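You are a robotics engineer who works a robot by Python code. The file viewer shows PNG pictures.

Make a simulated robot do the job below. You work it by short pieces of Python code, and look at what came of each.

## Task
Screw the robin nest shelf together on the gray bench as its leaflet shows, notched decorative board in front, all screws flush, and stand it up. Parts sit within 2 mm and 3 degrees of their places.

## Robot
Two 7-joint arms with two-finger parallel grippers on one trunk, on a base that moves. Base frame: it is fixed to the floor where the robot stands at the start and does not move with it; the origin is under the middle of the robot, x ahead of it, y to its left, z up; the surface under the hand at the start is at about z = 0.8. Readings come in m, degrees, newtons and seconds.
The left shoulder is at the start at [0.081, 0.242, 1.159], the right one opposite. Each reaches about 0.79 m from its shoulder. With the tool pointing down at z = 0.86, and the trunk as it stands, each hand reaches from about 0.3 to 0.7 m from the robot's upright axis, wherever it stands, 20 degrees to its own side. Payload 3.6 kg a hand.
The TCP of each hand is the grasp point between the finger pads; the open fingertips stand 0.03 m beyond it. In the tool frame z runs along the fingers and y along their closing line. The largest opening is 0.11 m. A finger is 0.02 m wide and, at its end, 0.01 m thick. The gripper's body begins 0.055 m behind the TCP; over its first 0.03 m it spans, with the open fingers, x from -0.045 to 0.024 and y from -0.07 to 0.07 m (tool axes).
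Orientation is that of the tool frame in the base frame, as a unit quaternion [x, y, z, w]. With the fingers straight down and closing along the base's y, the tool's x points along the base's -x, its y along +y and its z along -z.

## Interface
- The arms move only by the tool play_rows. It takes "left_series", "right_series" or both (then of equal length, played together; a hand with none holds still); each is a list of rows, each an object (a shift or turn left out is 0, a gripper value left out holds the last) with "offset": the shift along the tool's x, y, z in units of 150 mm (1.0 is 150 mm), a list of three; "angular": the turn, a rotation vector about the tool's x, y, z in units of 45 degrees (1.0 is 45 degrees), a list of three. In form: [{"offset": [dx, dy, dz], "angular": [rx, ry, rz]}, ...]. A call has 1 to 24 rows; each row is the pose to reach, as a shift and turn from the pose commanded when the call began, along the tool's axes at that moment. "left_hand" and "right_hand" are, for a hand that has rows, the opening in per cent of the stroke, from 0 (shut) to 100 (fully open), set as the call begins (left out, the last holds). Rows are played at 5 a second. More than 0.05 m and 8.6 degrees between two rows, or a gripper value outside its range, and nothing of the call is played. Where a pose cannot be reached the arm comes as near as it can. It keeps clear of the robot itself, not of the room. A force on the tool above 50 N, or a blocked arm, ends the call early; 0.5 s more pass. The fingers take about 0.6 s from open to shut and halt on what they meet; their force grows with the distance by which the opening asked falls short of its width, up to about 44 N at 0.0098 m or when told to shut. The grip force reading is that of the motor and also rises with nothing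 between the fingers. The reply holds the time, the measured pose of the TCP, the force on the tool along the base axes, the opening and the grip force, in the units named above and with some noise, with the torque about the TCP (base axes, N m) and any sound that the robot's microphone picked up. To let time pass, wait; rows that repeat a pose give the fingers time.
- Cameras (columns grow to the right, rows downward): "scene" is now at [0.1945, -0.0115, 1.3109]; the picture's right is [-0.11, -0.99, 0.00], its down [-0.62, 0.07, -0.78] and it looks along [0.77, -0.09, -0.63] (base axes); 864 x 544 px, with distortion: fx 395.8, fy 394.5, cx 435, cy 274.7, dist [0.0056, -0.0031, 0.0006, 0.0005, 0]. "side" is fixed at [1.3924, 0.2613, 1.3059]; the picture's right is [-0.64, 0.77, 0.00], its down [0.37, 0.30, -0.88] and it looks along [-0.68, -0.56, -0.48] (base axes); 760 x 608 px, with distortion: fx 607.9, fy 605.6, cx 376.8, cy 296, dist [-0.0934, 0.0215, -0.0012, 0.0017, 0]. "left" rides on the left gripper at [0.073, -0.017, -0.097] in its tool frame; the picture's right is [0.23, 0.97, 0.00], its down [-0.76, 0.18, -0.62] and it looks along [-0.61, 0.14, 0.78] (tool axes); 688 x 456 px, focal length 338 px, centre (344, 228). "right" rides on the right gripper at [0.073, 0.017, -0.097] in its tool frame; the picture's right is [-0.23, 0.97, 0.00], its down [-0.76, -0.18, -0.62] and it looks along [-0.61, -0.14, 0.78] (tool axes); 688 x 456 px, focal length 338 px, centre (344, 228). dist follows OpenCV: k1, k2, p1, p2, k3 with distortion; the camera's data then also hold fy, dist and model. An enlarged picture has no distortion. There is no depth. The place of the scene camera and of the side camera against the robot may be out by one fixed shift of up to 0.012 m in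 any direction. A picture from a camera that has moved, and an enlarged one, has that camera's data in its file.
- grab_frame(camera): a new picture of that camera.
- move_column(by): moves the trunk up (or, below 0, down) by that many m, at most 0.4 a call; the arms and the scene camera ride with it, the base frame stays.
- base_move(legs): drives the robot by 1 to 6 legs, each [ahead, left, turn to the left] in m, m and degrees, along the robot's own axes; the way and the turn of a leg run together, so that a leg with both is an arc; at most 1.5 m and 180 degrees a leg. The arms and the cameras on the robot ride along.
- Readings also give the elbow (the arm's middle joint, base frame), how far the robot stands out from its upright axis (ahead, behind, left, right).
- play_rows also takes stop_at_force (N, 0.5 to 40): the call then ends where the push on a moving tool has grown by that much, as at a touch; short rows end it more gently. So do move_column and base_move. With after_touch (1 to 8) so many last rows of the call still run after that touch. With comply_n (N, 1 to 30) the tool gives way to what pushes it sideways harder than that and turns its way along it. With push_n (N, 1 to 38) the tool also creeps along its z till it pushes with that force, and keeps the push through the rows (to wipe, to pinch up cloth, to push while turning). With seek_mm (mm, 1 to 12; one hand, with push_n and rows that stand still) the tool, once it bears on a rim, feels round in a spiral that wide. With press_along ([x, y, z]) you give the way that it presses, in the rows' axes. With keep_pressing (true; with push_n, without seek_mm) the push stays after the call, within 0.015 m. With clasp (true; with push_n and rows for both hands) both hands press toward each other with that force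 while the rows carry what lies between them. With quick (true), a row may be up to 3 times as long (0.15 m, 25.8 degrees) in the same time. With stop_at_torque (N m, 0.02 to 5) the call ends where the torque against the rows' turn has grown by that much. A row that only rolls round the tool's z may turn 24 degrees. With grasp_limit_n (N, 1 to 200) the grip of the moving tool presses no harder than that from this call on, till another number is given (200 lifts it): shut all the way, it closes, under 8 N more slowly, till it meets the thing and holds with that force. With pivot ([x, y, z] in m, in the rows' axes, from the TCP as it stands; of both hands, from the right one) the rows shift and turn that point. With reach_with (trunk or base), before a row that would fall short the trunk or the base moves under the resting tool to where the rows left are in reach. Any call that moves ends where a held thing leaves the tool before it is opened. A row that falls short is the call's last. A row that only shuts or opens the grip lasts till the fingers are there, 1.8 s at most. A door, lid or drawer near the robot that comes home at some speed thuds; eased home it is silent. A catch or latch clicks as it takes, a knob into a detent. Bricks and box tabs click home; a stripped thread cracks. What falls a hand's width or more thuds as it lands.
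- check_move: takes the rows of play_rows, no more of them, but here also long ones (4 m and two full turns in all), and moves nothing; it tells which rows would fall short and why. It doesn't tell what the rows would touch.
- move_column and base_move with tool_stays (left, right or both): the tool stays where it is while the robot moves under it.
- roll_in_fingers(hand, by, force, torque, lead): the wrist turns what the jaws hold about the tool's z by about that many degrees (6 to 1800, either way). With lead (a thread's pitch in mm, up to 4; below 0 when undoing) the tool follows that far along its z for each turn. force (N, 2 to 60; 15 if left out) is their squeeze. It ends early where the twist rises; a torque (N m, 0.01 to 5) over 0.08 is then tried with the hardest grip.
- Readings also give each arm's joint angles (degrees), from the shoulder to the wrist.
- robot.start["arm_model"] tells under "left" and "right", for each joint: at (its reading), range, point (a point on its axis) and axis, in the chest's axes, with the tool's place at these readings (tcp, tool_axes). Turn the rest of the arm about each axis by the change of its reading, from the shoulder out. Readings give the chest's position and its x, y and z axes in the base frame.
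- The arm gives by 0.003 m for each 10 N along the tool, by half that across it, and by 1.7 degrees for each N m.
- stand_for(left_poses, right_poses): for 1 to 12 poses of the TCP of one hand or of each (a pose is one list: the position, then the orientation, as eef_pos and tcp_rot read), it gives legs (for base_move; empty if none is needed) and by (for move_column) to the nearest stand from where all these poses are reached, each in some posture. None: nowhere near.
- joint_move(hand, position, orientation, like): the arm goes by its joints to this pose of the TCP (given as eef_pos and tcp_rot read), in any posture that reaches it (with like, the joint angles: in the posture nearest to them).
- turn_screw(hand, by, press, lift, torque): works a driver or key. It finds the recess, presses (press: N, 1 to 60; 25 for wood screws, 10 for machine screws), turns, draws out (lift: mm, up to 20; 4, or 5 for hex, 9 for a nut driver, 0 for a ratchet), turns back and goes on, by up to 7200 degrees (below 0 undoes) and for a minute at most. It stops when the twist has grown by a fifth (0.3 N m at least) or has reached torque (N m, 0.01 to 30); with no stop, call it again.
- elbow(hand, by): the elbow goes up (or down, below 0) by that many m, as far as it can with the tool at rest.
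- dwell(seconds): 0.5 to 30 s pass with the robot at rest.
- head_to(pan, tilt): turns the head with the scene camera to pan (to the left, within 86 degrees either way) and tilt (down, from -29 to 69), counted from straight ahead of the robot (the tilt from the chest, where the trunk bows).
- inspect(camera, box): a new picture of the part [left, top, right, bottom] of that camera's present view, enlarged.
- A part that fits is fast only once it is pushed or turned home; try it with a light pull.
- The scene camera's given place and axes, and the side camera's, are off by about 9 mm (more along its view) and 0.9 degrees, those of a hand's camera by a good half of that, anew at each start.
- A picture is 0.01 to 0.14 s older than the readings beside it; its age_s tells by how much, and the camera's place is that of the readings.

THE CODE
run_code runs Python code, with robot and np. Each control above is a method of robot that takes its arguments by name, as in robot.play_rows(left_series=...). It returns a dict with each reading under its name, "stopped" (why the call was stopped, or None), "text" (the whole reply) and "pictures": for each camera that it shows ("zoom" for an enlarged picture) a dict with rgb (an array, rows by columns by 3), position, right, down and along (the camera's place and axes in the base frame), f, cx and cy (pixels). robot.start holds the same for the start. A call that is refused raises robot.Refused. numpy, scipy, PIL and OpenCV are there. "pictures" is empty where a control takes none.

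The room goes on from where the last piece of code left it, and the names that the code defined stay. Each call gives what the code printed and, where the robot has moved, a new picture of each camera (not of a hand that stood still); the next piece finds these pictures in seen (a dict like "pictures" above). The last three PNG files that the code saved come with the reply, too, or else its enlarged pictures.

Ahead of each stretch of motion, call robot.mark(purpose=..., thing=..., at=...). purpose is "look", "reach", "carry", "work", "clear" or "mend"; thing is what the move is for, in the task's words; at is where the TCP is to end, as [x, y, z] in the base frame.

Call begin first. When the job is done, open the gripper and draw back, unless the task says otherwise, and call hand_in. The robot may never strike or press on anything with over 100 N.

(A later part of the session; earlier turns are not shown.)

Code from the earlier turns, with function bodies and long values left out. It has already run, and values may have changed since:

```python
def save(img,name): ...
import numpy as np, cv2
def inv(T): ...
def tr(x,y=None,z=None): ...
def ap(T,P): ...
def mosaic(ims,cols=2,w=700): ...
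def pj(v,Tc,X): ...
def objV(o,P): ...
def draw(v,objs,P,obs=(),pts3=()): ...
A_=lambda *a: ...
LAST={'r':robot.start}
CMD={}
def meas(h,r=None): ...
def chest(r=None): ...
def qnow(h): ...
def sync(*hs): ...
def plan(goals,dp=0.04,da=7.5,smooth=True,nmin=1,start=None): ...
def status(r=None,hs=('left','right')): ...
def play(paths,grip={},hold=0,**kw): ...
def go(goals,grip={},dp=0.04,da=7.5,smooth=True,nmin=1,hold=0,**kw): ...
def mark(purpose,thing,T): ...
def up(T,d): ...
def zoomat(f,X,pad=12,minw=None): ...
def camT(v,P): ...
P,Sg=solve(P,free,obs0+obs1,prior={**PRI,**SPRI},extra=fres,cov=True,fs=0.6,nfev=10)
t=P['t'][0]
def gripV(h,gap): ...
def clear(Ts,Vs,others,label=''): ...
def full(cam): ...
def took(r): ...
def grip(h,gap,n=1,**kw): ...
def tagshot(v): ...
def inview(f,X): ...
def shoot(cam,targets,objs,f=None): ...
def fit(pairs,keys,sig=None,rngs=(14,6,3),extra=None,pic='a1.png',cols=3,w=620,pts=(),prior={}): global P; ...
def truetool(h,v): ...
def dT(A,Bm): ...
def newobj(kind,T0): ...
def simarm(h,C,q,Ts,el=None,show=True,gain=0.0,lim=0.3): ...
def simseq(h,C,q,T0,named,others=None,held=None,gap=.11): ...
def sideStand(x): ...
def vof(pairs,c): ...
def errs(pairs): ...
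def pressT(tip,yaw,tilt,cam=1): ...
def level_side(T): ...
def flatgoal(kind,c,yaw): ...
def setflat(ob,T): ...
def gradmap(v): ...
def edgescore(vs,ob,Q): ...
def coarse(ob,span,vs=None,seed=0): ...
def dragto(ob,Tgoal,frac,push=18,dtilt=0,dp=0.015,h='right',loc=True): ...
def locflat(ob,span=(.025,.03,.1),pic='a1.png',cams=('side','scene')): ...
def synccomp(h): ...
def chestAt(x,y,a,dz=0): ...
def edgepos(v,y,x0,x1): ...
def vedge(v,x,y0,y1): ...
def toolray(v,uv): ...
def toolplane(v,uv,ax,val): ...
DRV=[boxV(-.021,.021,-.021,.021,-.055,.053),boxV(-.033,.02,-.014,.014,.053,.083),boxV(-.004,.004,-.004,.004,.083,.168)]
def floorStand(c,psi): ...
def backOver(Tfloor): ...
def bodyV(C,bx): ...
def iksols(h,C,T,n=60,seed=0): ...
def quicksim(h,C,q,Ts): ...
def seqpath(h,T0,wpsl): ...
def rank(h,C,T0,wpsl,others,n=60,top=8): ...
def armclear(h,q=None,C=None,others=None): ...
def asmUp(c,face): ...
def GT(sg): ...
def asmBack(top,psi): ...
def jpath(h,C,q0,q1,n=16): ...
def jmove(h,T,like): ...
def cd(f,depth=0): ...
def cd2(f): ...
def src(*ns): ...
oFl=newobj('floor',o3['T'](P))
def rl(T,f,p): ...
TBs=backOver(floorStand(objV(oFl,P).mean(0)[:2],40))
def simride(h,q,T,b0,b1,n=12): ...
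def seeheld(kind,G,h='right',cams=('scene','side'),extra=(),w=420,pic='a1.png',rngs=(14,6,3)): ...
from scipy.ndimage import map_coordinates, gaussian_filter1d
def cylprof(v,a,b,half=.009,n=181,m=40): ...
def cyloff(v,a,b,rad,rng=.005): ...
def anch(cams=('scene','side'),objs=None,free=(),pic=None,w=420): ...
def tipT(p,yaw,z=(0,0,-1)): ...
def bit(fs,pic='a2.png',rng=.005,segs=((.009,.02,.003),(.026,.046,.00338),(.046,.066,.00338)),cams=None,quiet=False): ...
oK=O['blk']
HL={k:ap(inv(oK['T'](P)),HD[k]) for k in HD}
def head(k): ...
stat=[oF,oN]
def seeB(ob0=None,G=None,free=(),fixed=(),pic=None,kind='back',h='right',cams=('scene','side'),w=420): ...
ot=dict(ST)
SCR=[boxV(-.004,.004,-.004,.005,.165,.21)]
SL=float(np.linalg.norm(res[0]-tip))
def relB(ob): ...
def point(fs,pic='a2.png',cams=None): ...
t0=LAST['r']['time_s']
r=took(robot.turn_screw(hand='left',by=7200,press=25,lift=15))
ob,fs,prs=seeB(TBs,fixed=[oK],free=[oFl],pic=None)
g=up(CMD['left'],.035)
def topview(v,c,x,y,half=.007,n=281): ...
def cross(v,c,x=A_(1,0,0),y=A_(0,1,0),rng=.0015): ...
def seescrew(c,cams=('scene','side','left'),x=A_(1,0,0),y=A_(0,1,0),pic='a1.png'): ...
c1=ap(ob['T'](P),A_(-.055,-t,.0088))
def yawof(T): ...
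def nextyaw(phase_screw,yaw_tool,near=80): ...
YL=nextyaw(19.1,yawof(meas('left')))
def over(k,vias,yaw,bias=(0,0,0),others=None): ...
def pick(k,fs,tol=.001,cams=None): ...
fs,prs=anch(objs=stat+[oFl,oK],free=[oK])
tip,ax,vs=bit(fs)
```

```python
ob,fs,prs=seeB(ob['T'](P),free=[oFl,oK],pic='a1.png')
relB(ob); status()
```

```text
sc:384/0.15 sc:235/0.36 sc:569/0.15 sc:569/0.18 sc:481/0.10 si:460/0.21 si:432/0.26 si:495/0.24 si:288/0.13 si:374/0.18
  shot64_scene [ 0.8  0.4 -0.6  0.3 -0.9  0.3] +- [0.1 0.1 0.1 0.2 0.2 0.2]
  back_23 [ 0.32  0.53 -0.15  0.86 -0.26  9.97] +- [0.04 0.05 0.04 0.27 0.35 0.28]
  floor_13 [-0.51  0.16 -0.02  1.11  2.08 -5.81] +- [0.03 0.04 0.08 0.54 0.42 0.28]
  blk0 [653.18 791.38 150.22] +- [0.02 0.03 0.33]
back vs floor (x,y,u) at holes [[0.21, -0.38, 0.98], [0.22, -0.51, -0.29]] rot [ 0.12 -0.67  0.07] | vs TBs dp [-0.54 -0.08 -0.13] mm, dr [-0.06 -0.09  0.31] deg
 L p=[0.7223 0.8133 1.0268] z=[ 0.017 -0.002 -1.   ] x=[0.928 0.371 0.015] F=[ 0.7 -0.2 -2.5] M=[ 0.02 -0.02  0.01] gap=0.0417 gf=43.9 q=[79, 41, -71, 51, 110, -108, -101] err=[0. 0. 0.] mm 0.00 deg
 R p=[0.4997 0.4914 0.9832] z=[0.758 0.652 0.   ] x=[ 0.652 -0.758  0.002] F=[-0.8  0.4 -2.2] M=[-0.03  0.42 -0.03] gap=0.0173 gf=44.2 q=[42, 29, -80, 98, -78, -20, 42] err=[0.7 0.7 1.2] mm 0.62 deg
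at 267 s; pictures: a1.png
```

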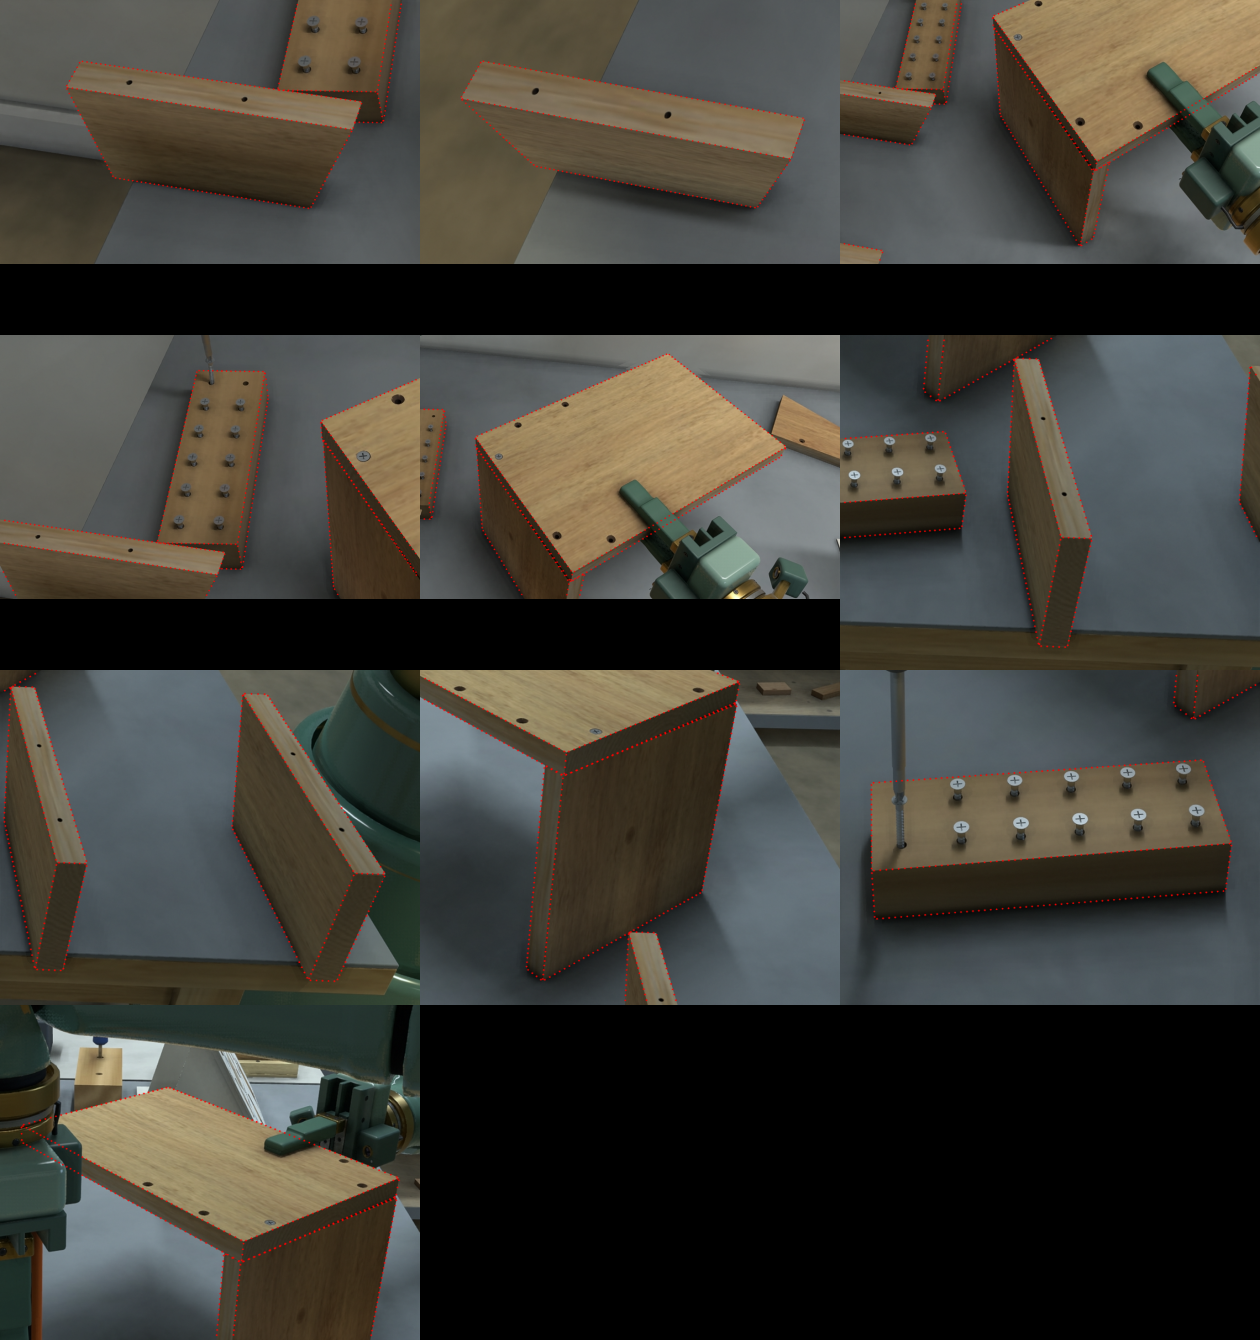

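```python
def carry(target,vias,yaw=None,z=(0,0,-1),hover=.012,others=None,bias=(0,0,0),dp=.03,extra=None):
    L0=CMD['left']; yaw=yawof(L0) if yaw is None else yaw; y0=yawof(L0); z=np.array(z,float)
    g=tipT(np.array(target)+np.array(bias)-(SL+hover)*z,yaw,z)
    n=len(vias)
    w=[up(L0,.075)]+[tipT(p,y0+(yaw-y0)*(i+1)/n,(z*(i+1)+A_(0,0,-1)*(n-i-1))) for i,p in enumerate(vias)]+[g]
    first=plan({'left':up(L0,.024)},dp=.008)['left']
    pl=first+plan({'left':w},dp=dp,start={'left':first[-1]})['left']
    if others: clear(pl[3:],SCR,others,'screw');clear(pl,gripV('left',.042)+DRV,others)
    return pl
hF=[ap(backOver(oFl['T'](P)),A_(s*.055,-t-.0005,.0087)) for s in (1,-1)]
ot['back']=[objV(ob,P)]
pl=carry(hF[0],[(.65,.76,1.04),(.55,.66,1.07),(.47,.585,1.065)],yaw=50,hover=.012,others=ot)
q,o_=simarm('left',chest(),qnow('left'),pl)
mark('carry','screw',pl[-1]);play({'left':pl});status()
ob,fs,prs=seeB(ob['T'](P),fixed=[oK],free=[oFl],pic=None)
relB(ob)
pt,tip,ax,vs=point(fs); print('point-hole',((pt-hF[0])*1e3).round(2))
```

```text
clear screw 17 {'bench': '71@0', 'wall': '204@0', 'leaflet': '373@16', 'blk': '27@0', 'dblk': '637@16', 'back': '5@16'}
clear  20 {'bench': '68@0', 'wall': '120@0', 'leaflet': '370@19', 'blk': '24@0', 'dblk': '648@19', 'back': '47@19'}
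L err 0.000 end [119, 34, -98, 113, 145, -107, -4] min [80, 34, -98, 52, 111, -133, -100] max [122, 48, -71, 113, 151, -107, -4] elbow [0.44 0.86 1.39] wrist [0.46 0.58 1.39]
 L p=[0.4581 0.5754 1.2034] z=[-0.003 -0.003 -1.   ] x=[ 0.643  0.766 -0.004] F=[-0.5  0.5 -4. ] M=[-0.01  0.02  0.02] gap=0.0417 gf=43.6 q=[114, 34, -92, 113, 145, -112, 0] err=[ 1.2 -0.2 -1.5] mm 0.23 deg
 R p=[0.4998 0.4913 0.9833] z=[ 0.757  0.653 -0.001] x=[ 0.653 -0.757  0.003] F=[ 0.9 -0.1 -2.3] M=[ 0.05  0.2  -0.16] gap=0.0173 gf=43.8 q=[42, 29, -80, 98, -78, -20, 42] err=[0.8 0.7 1.3] mm 0.55 deg
sc:384/0.16 sc:234/0.38 sc:567/0.18 sc:563/0.14 sc:460/0.12 si:463/0.24 si:437/0.27 si:285/0.15 si:501/0.25 si:420/0.20
  shot65_scene [ 0.8  0.3 -0.5  0.2 -1.   0.4] +- [0.1 0.1 0.1 0.2 0.2 0.2]
  back_24 [-0.   -0.06  0.22 -1.24 -0.97 -0.21] +- [0.04 0.05 0.04 0.27 0.33 0.25]
  floor_13 [-0.3   0.05 -0.   -0.26  0.72 -6.27] +- [0.03 0.04 0.08 0.54 0.42 0.28]
back vs floor (x,y,u) at holes [[0.3, -0.38, 1.01], [0.3, -0.49, -0.3]] rot [ 0.1  -0.68  0.06] | vs TBs dp [-0.51 -0.13 -0.13] mm, dr [-0.13 -0.14  0.3 ] deg
  bit scene [np.float64(-0.16), np.float64(-0.34), np.float64(-0.5)] q 4.0 [-0.  1. -0.]
  bit side [np.float64(-1.52), np.float64(-1.56), np.float64(-1.56)] q 3.9 [ 0.96 -0.27 -0.  ]
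  tip [0.4566 0.5743 1.0354] vs cmd [-0.82 -0.83 -1.45] axis [ 0.     0.004 -1.   ]
  screw scene 1.70 q 1.1
  screw side 0.46 q 1.1
point-hole [-2.14 -3.03 10.56]
at 271 s; pictures: scene, left, side, a2.png
```

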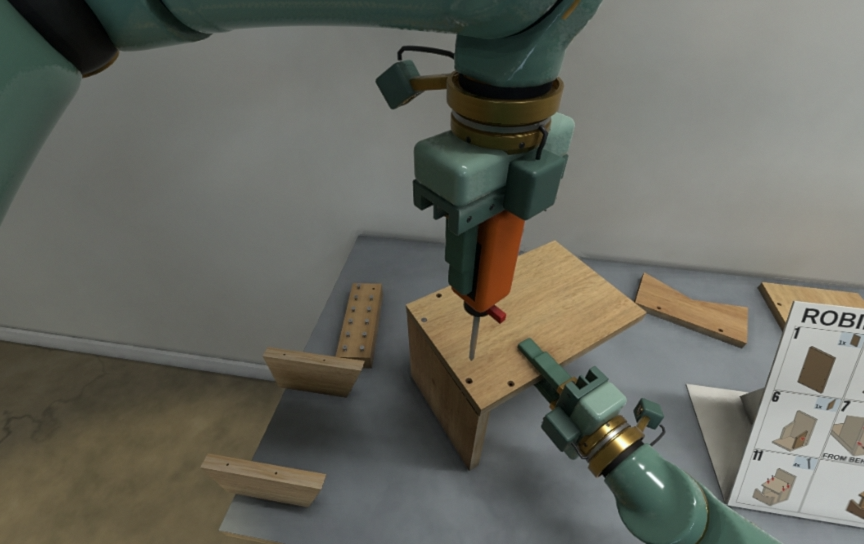

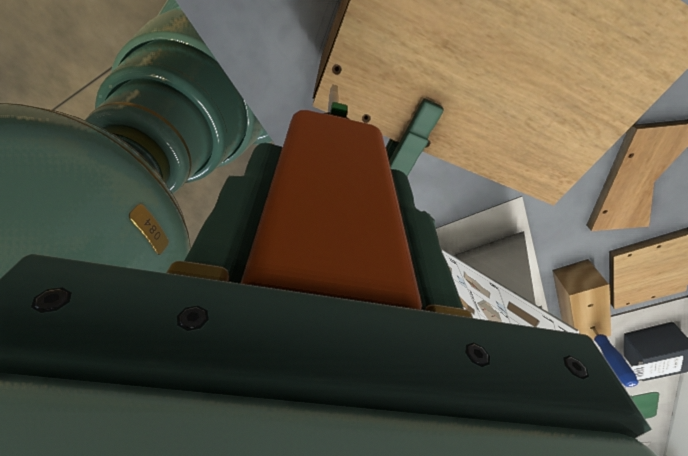

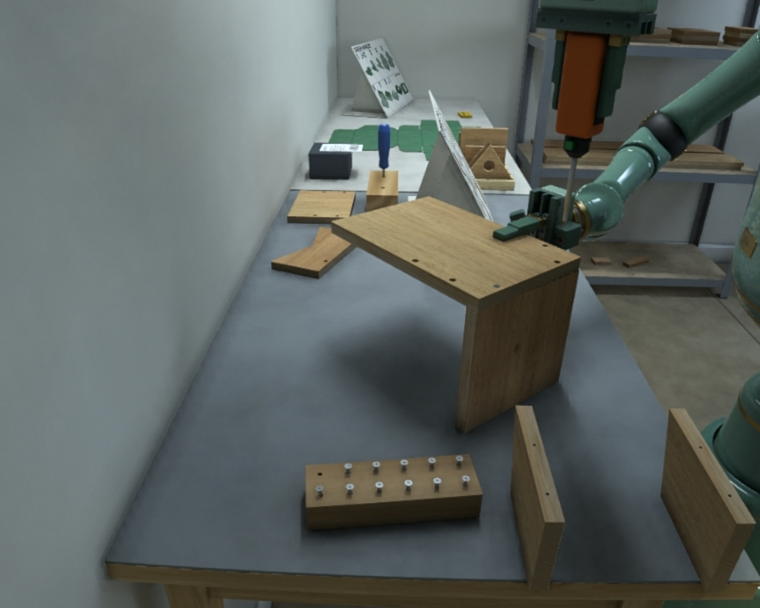

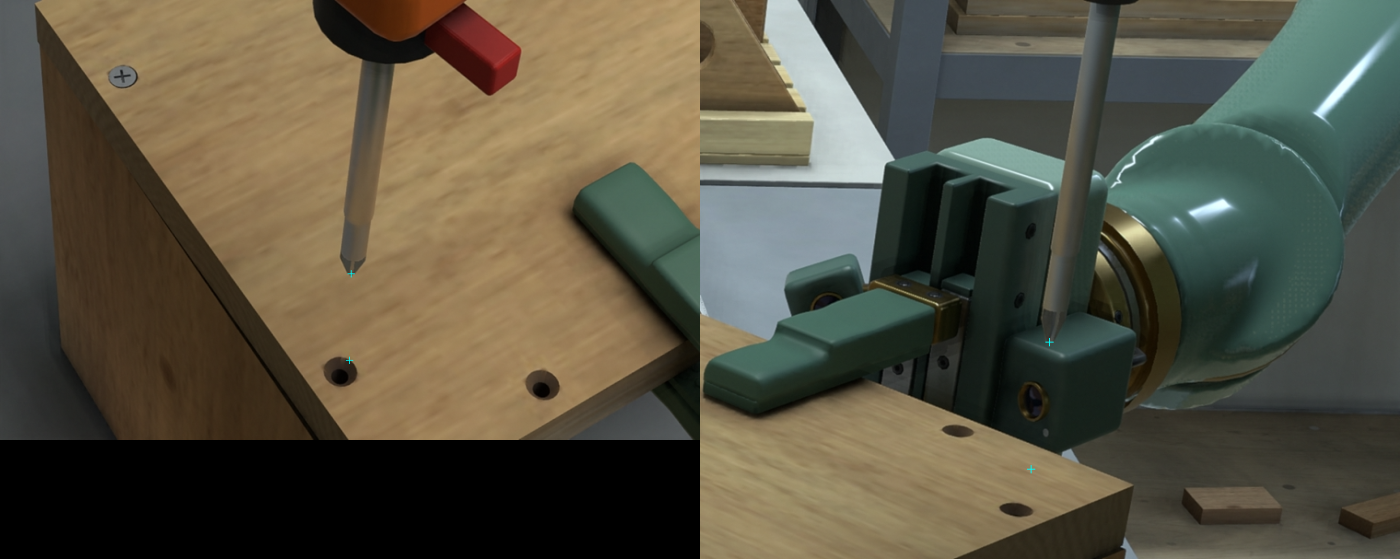

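```python
fs,prs=anch(objs=stat+[oFl,oK],free=[oK])
zz=[zoomat(fs[c],np.array([head((5,1))+[0,0,.01],head((4,0))-[0,0,.01]]),pad=10) for c in fs]
save(mosaic([draw(z,[],P,pts3=np.array([head((5,1)),head((4,1)),head((4,0))])) for z in zz],2,760),'a2.png')
res=seescrew(head((5,1)),cams=('scene','side'))
res=seescrew(head((4,1)),cams=('scene','side'),pic=None)
```

```text
sc:384/0.16 sc:234/0.36 sc:379/0.15 sc:446/0.16 si:461/0.24 si:435/0.27 si:312/0.34 si:281/0.14
  shot65_scene [ 0.8  0.4 -0.5  0.4 -1.   0.6] +- [0.2 0.1 0.1 0.2 0.2 0.2]
  blk0 [653.18 791.37 150.16] +- [0.02 0.03 0.33]
  scene score 6.9 phase 40.8 off 1.30 0.10
  side score 20.8 phase 42.4 off 1.20 -0.10
  scene score 5.7 phase 8.6 off 0.30 0.70
  side score 21.7 phase 9.5 off 0.10 0.40
at 271 s; pictures: a2.png, a1.png
```

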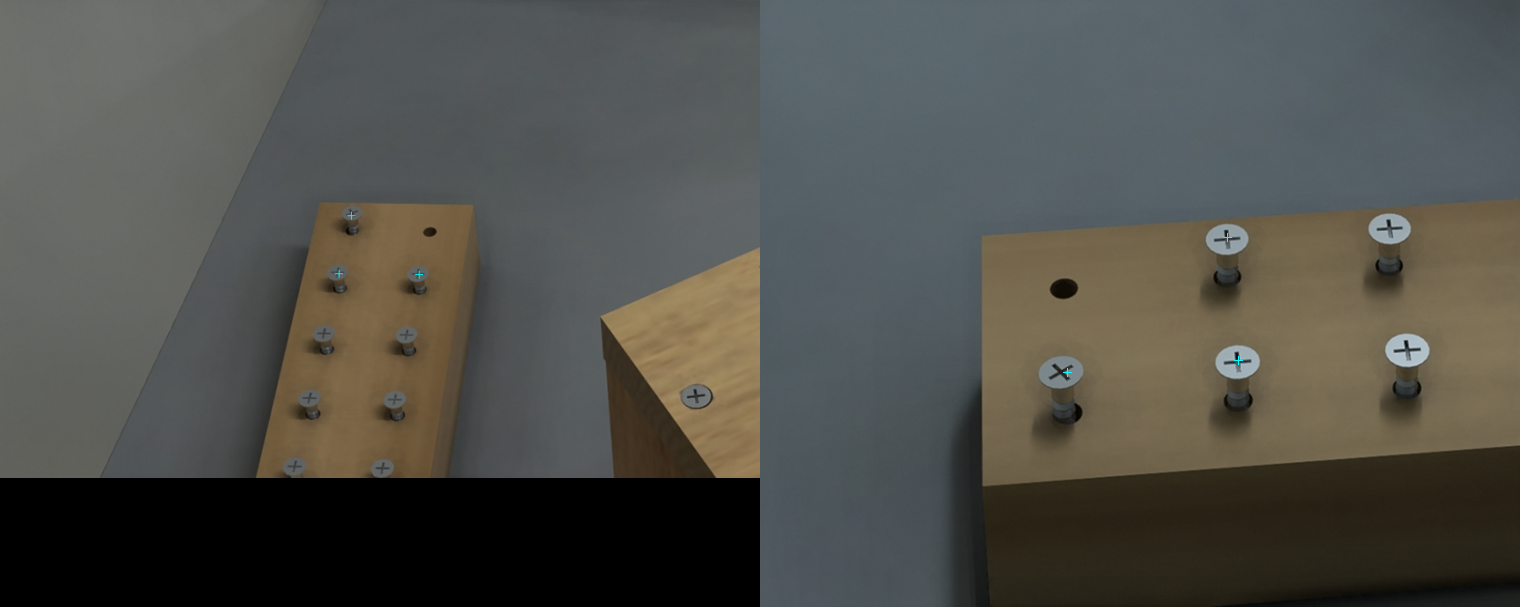

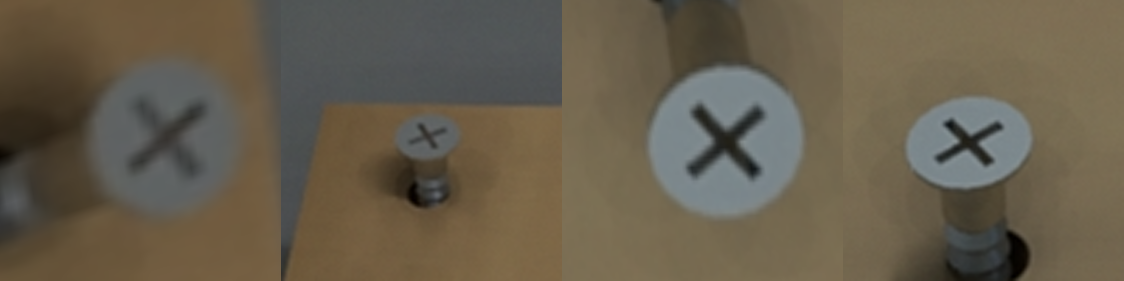

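```python
HL[5,1]=ap(inv(oK['T'](P)),head((5,1))+A_(.0011,-.0005,0))
HOLE={(i,j):A_(x,y,0) for i,x in enumerate([-.075,-.045,-.015,.015,.045,.075]) for j,y in enumerate([-.015,.015])}
dloc=np.median([HL[k]-HOLE[k] for k in HL],0)
def axis(k): return ap(oK['T'](P),HOLE[k]+dloc)
g=tipT(head((5,1))+[0,0,.0065],30)
w=[tipT((.55,.66,1.04),45),tipT((.68,.78,.97),35),up(g,.035),g]
pp=plan({'left':w})['left'];clear(pp,gripV('left',.042)+DRV,ot)
mark('mend','screw',g);play({'left':pp});status(hs=['left'])
fs,prs=anch(objs=stat+[oFl,oK],free=[oK])
tip,ax,vs=bit(fs); d=head((5,1))+[0,0,.005]-tip; print('to head',(d*1e3).round(2))
```

```text
clear  12 {'bench': '49@11', 'wall': '121@11', 'leaflet': '385@0', 'blk': '5@11', 'dblk': '664@0', 'back': '48@3'}
 L p=[0.725  0.8178 1.0137] z=[ 0.005  0.004 -1.   ] x=[0.866 0.5   0.006] F=[-0.2  0.1 -3.4] M=[ 0.01 -0.01  0.  ] gap=0.0417 gf=43.9 q=[79, 40, -73, 48, 110, -106, -96] err=[-0.8  1.2 -1.9] mm 0.34 deg
sc:384/0.14 sc:235/0.34 sc:376/0.16 sc:448/0.16 si:464/0.24 si:429/0.26 si:312/0.37 si:287/0.15
  shot61_scene [ 0.6  0.7 -0.7  0.7 -0.8  0.4] +- [0.2 0.1 0.1 0.2 0.2 0.2]
  blk0 [653.18 791.39 150.11] +- [0.02 0.03 0.33]
  bit scene [np.float64(2.52), np.float64(2.44), np.float64(2.44)] q 2.4 [-0.42  0.91  0.  ]
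  bit side [np.float64(-0.88), np.float64(-1.0), np.float64(-1.1)] q 4.0 [0.99 0.16 0.01]
  tip [0.7249 0.8201 0.8457] vs cmd [-1.22  4.04 -1.9 ] axis [ 0.008  0.007 -1.   ]
to head [ 1.22 -4.03  0.4 ]
at 274 s; pictures: scene, left, side, a2.png
```

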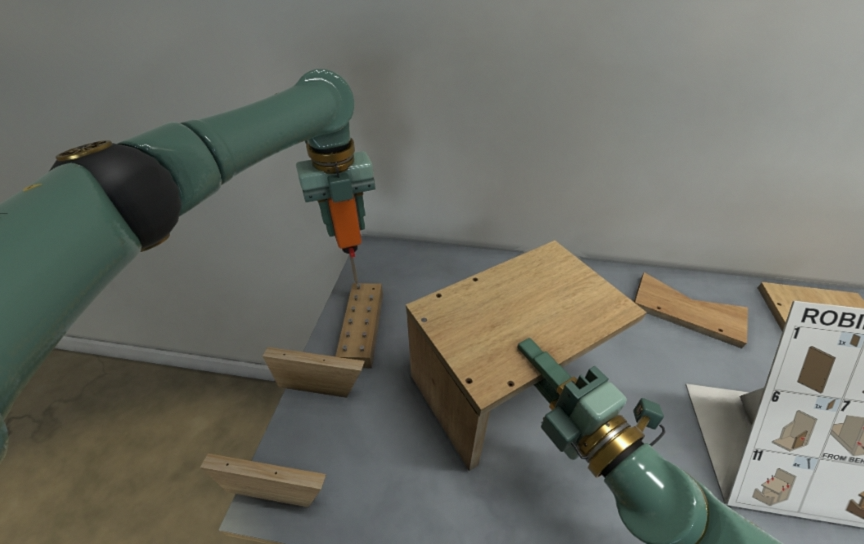

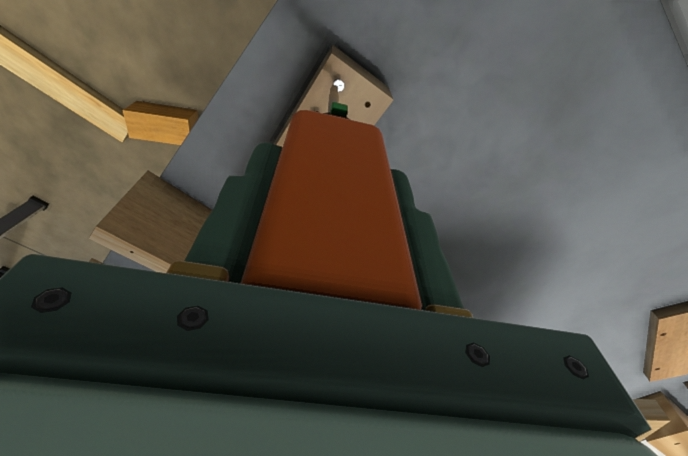

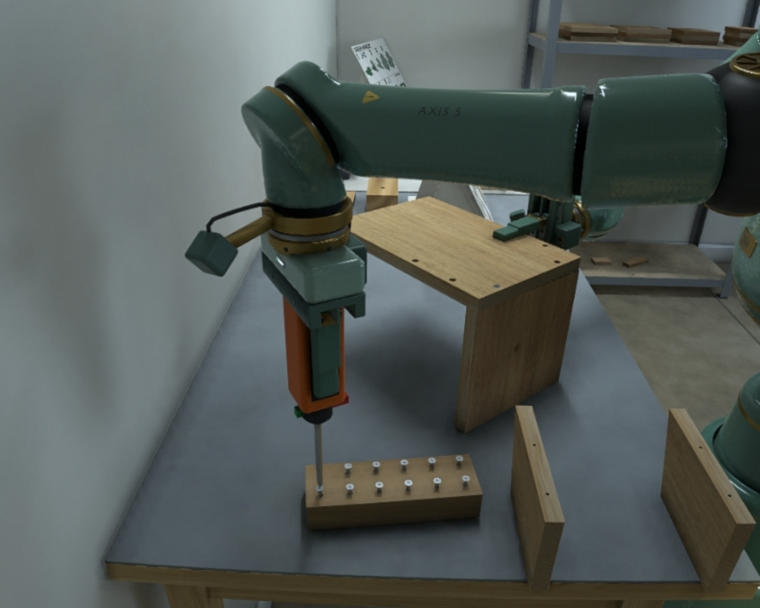

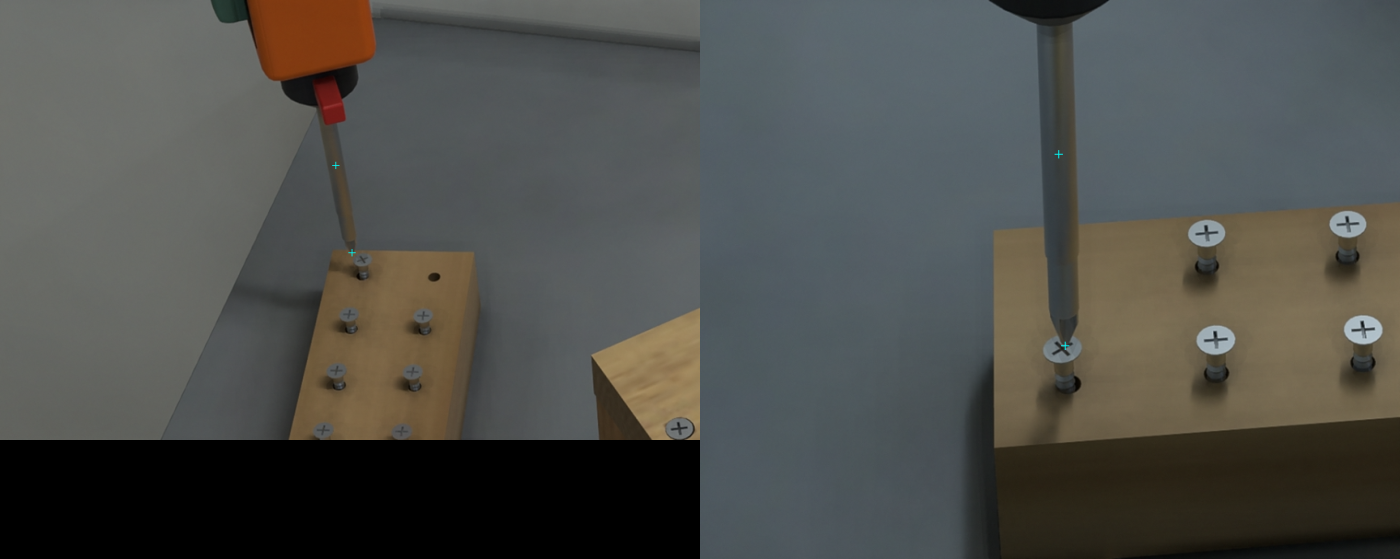

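```python
g=tr(d*[.8,.85,1])@CMD['left']; go({'left':g}); status(hs=['left'])
fs,prs=anch(objs=stat+[oFl,oK],free=[oK])
tip,ax,vs=bit(fs); d=head((5,1))+[0,0,.005]-tip; print('to head',(d*1e3).round(2))
```

```text
L p=[0.7266 0.813  1.0155] z=[ 0.003  0.003 -1.   ] x=[0.866 0.5   0.004] F=[ 0.3  0.9 -2.4] M=[ 0.01 -0.01 -0.01] gap=0.0417 gf=43.7 q=[80, 39, -73, 47, 110, -106, -95] err=[-0.1 -0.2 -0.5] mm 0.23 deg
sc:384/0.16 sc:235/0.28 sc:378/0.14 sc:448/0.17 si:461/0.24 si:432/0.26 si:311/0.43 si:288/0.15
  shot66_scene [ 0.5  0.8 -0.6  0.8 -0.5  0.4] +- [0.2 0.2 0.1 0.2 0.2 0.2]
  blk0 [653.19 791.38 150.  ] +- [0.02 0.03 0.33]
  bit scene [np.float64(2.32), np.float64(2.3), np.float64(2.26)] q 2.5 [-0.41  0.91  0.  ]
  bit side [np.float64(-0.92), np.float64(-1.04), np.float64(-1.16)] q 4.2 [0.99 0.16 0.  ]
  tip [0.7262 0.8149 0.8475] vs cmd [-0.83  2.26 -0.5 ] axis [ 0.007  0.006 -1.   ]
to head [-0.14  1.17 -1.4 ]
at 275 s; pictures: scene, left, side, a2.png
```

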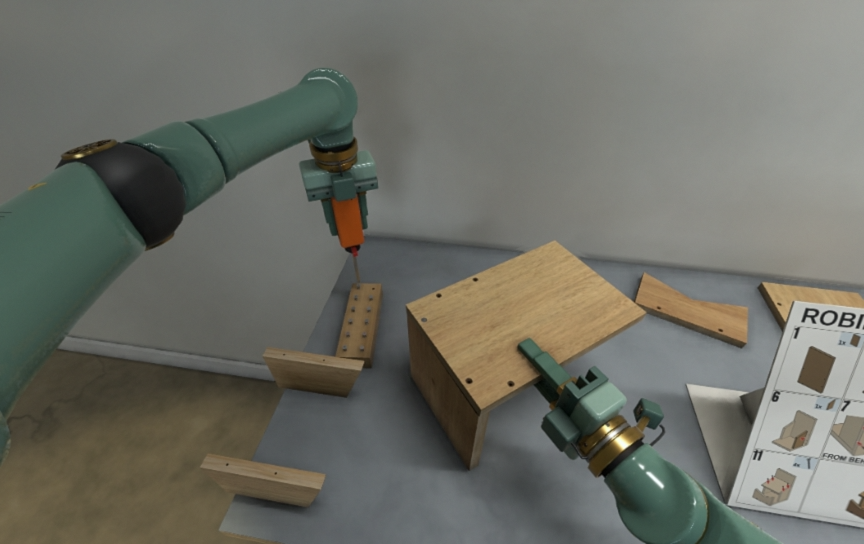

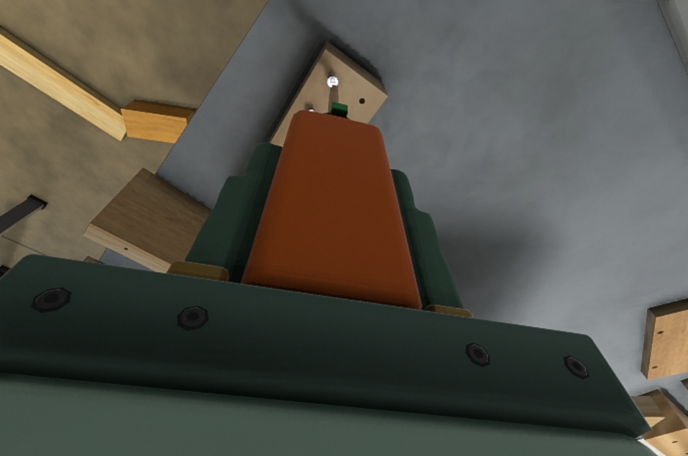

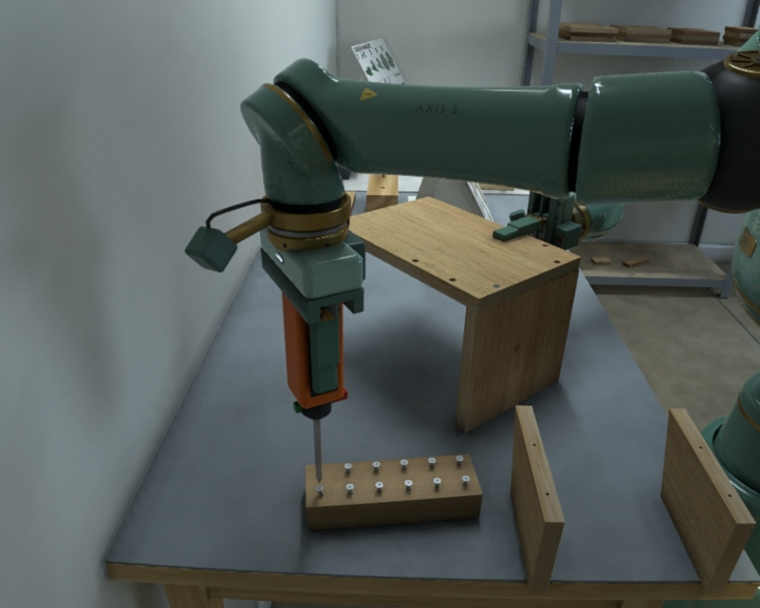

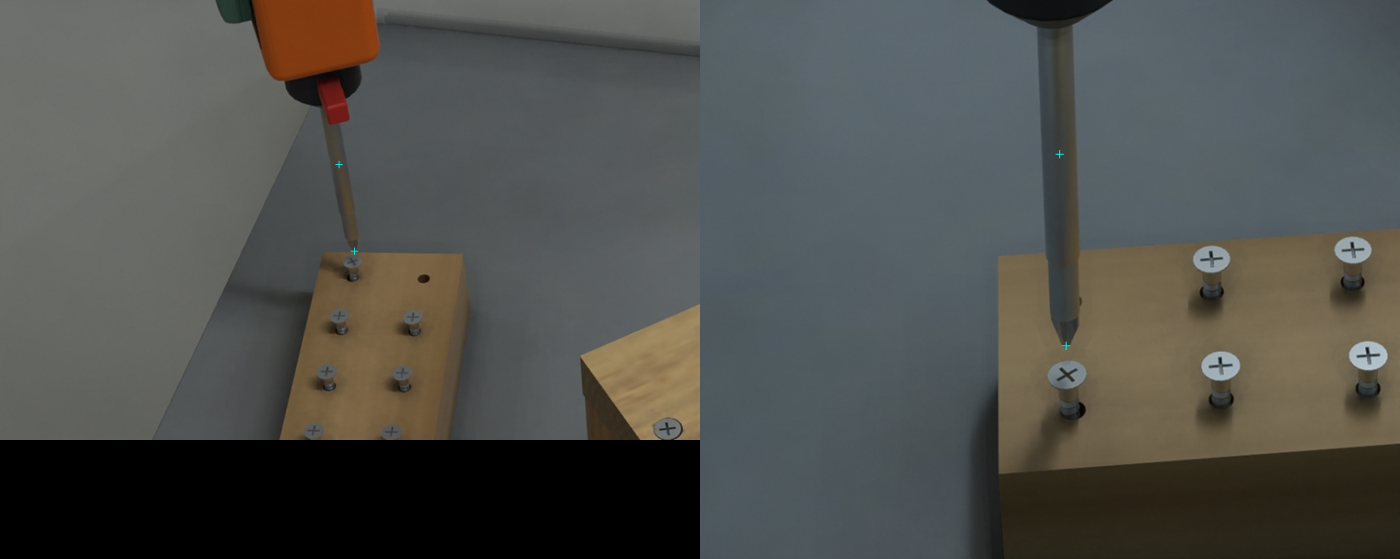

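```python
g=tr(-.0004,.0013,-.001)@CMD['left']; go({'left':g}); status(hs=['left'])
def pickonly():
    t0=LAST['r']['time_s']; y0=yawof(meas('left'))
    mark('work','screw',up(CMD['left'],.015))
    r=took(robot.turn_screw(hand='left',by=90,press=6,lift=20)); sync('left')
    print('took %.1f s, turned %.1f'%(r['time_s']-t0,yawof(meas('left'))-y0)); status(hs=['left'])
pickonly()
fs,prs=anch(objs=stat+[oK],free=[oK])
tip,ax,vs=bit(fs);print((tip-axis((5,1)))*1e3)
```

```text
L p=[0.7252 0.8148 1.0145] z=[ 0.006  0.002 -1.   ] x=[0.866 0.5   0.006] F=[-0.5  0.4 -3.3] M=[-0.01 -0.01  0.03] gap=0.0417 gf=43.9 q=[79, 39, -73, 47, 110, -106, -95] err=[-1.2  0.2 -0.5] mm 0.36 deg
  > left_mean force: [-0.05, 0.06, -3.18]
  > right_mean force: [-0.37, 0.04, -2.03]
  > turned: 0.0
took 36.9 s, turned 66.1
 L p=[0.724  0.8131 1.0268] z=[ 0.001  0.01  -1.   ] x=[-0.106  0.994  0.01 ] F=[ 0.3  0.  -2.7] M=[ 0.03 -0.01  0.02] gap=0.0417 gf=43.6 q=[81, 40, -75, 49, 112, -108, -28] err=[0. 0. 0.] mm 0.00 deg
sc:384/0.15 sc:237/0.36 sc:358/0.15 si:397/0.17 si:425/0.25 si:243/0.11
  shot67_scene [ 1.   0.6 -0.6  0.4 -1.1  0.6] +- [0.2 0.2 0.1 0.3 0.3 0.3]
  blk0 [653.28 791.16 147.41] +- [0.02 0.03 0.34]
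  bit scene [np.float64(0.68), np.float64(0.48), np.float64(0.34)] q 2.5 [-0.41  0.91  0.01]
  bit side [np.float64(-0.22), np.float64(-0.16), np.float64(-0.16)] q 4.1 [0.99 0.16 0.  ]
  tip [0.7245 0.8156 0.8588] vs cmd [-0.34  0.67  0.01] axis [-0.002  0.017 -1.   ]
[-0.6604 -0.5607 17.7136]
at 312 s; pictures: scene, left, side, a2.png
```

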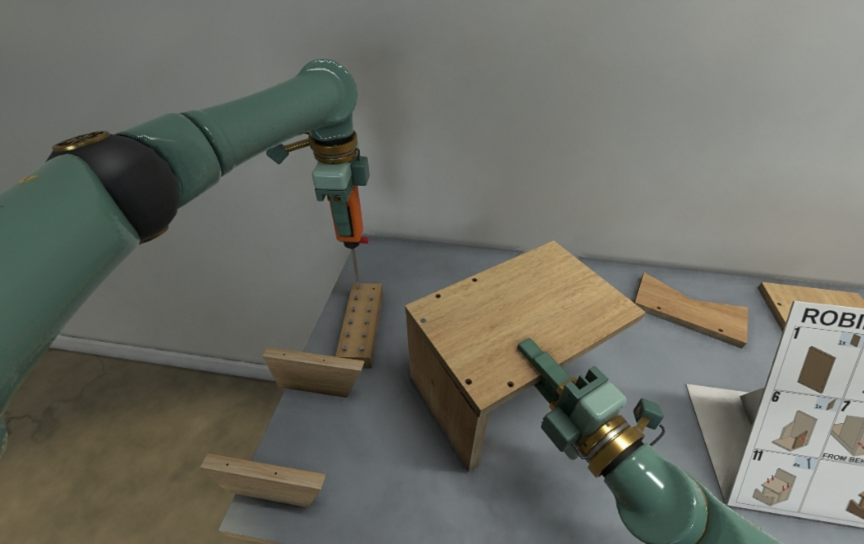

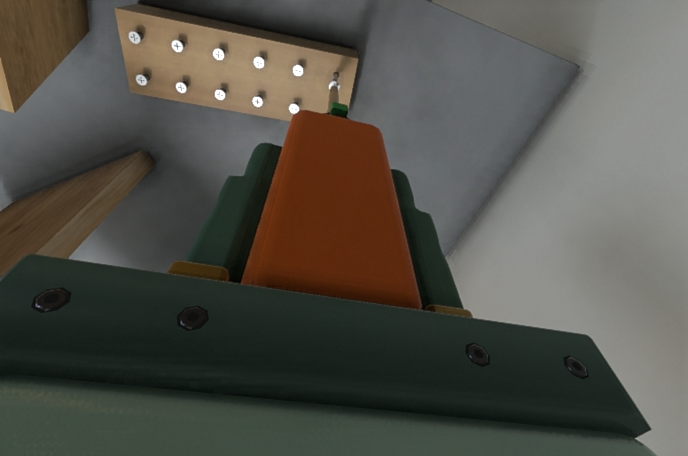

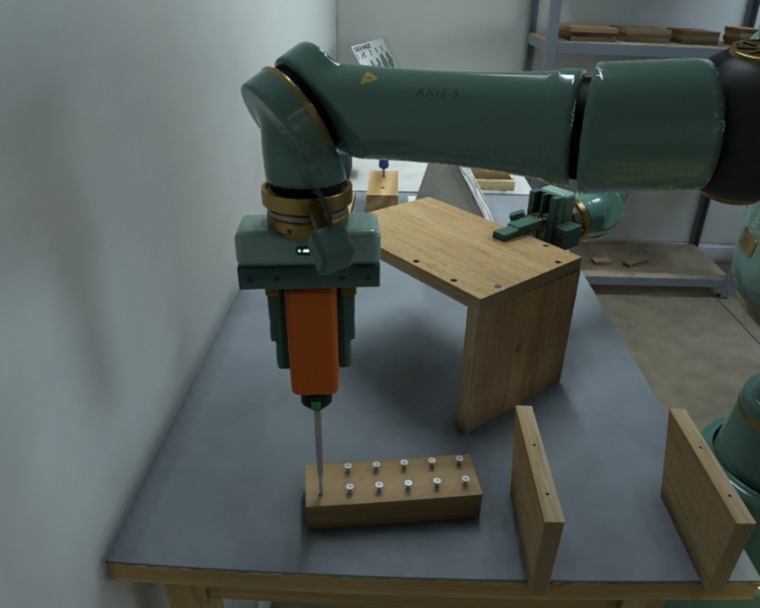

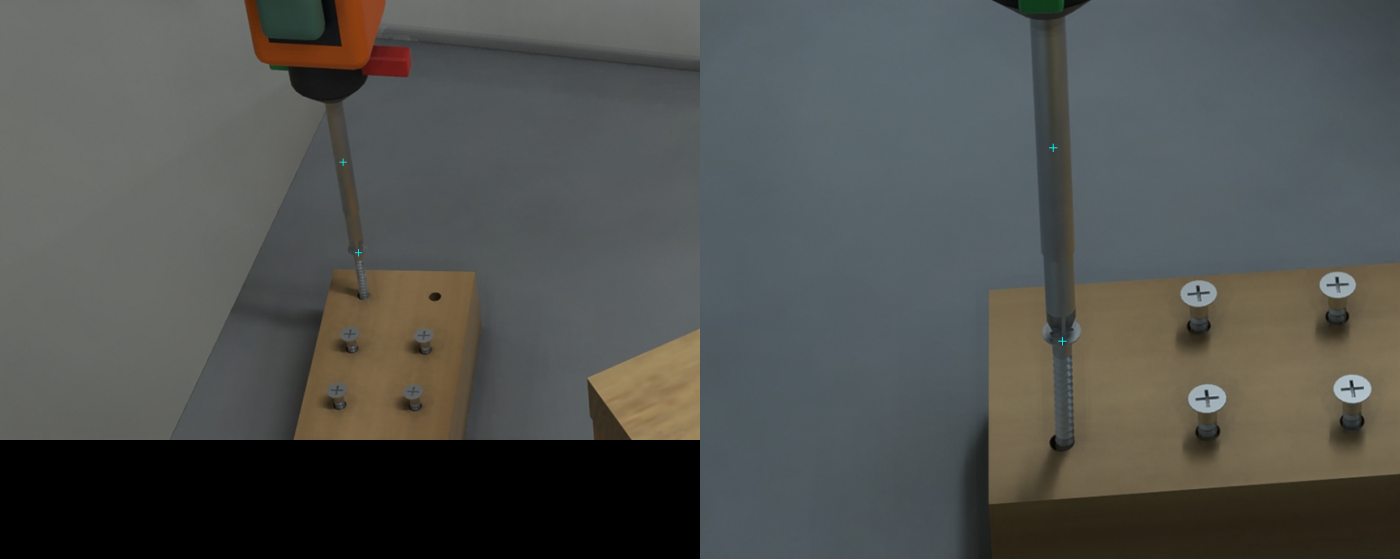

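```python
def drawout(k,tip,ax,fac=.8):
    e=(axis(k)-(tip+.028*ax))*[1,1,0]*fac; print('centre by',(e*1e3).round(2))
    L0=CMD['left']
    pp=[tr(e*min(1,(i+1)/2))@up(L0,h_) for i,h_ in enumerate([.001,.003,.006,.009,.012,.016,.022,.03])]
    mark('carry','screw',pp[-1]); play({'left':pp})
drawout((5,1),tip,ax)
fs={c:full(c) for c in ('scene','side')}
pt,tip,ax,vs=point(fs)
```

```text
centre by [0.57 0.08 0.  ]
  bit scene [np.float64(0.84), np.float64(0.7), np.float64(0.6)] q 2.9 [-0.41  0.91  0.01]
  bit side [np.float64(0.46), np.float64(0.5), np.float64(0.54)] q 4.1 [0.99 0.16 0.  ]
  tip [0.7256 0.8156 0.8885] vs cmd [ 0.17  0.65 -0.29] axis [-0.002  0.014 -1.   ]
  screw scene -1.10 q 1.2
  screw side -0.20 q 2.4
at 314 s; pictures: scene, left, side, a2.png
```

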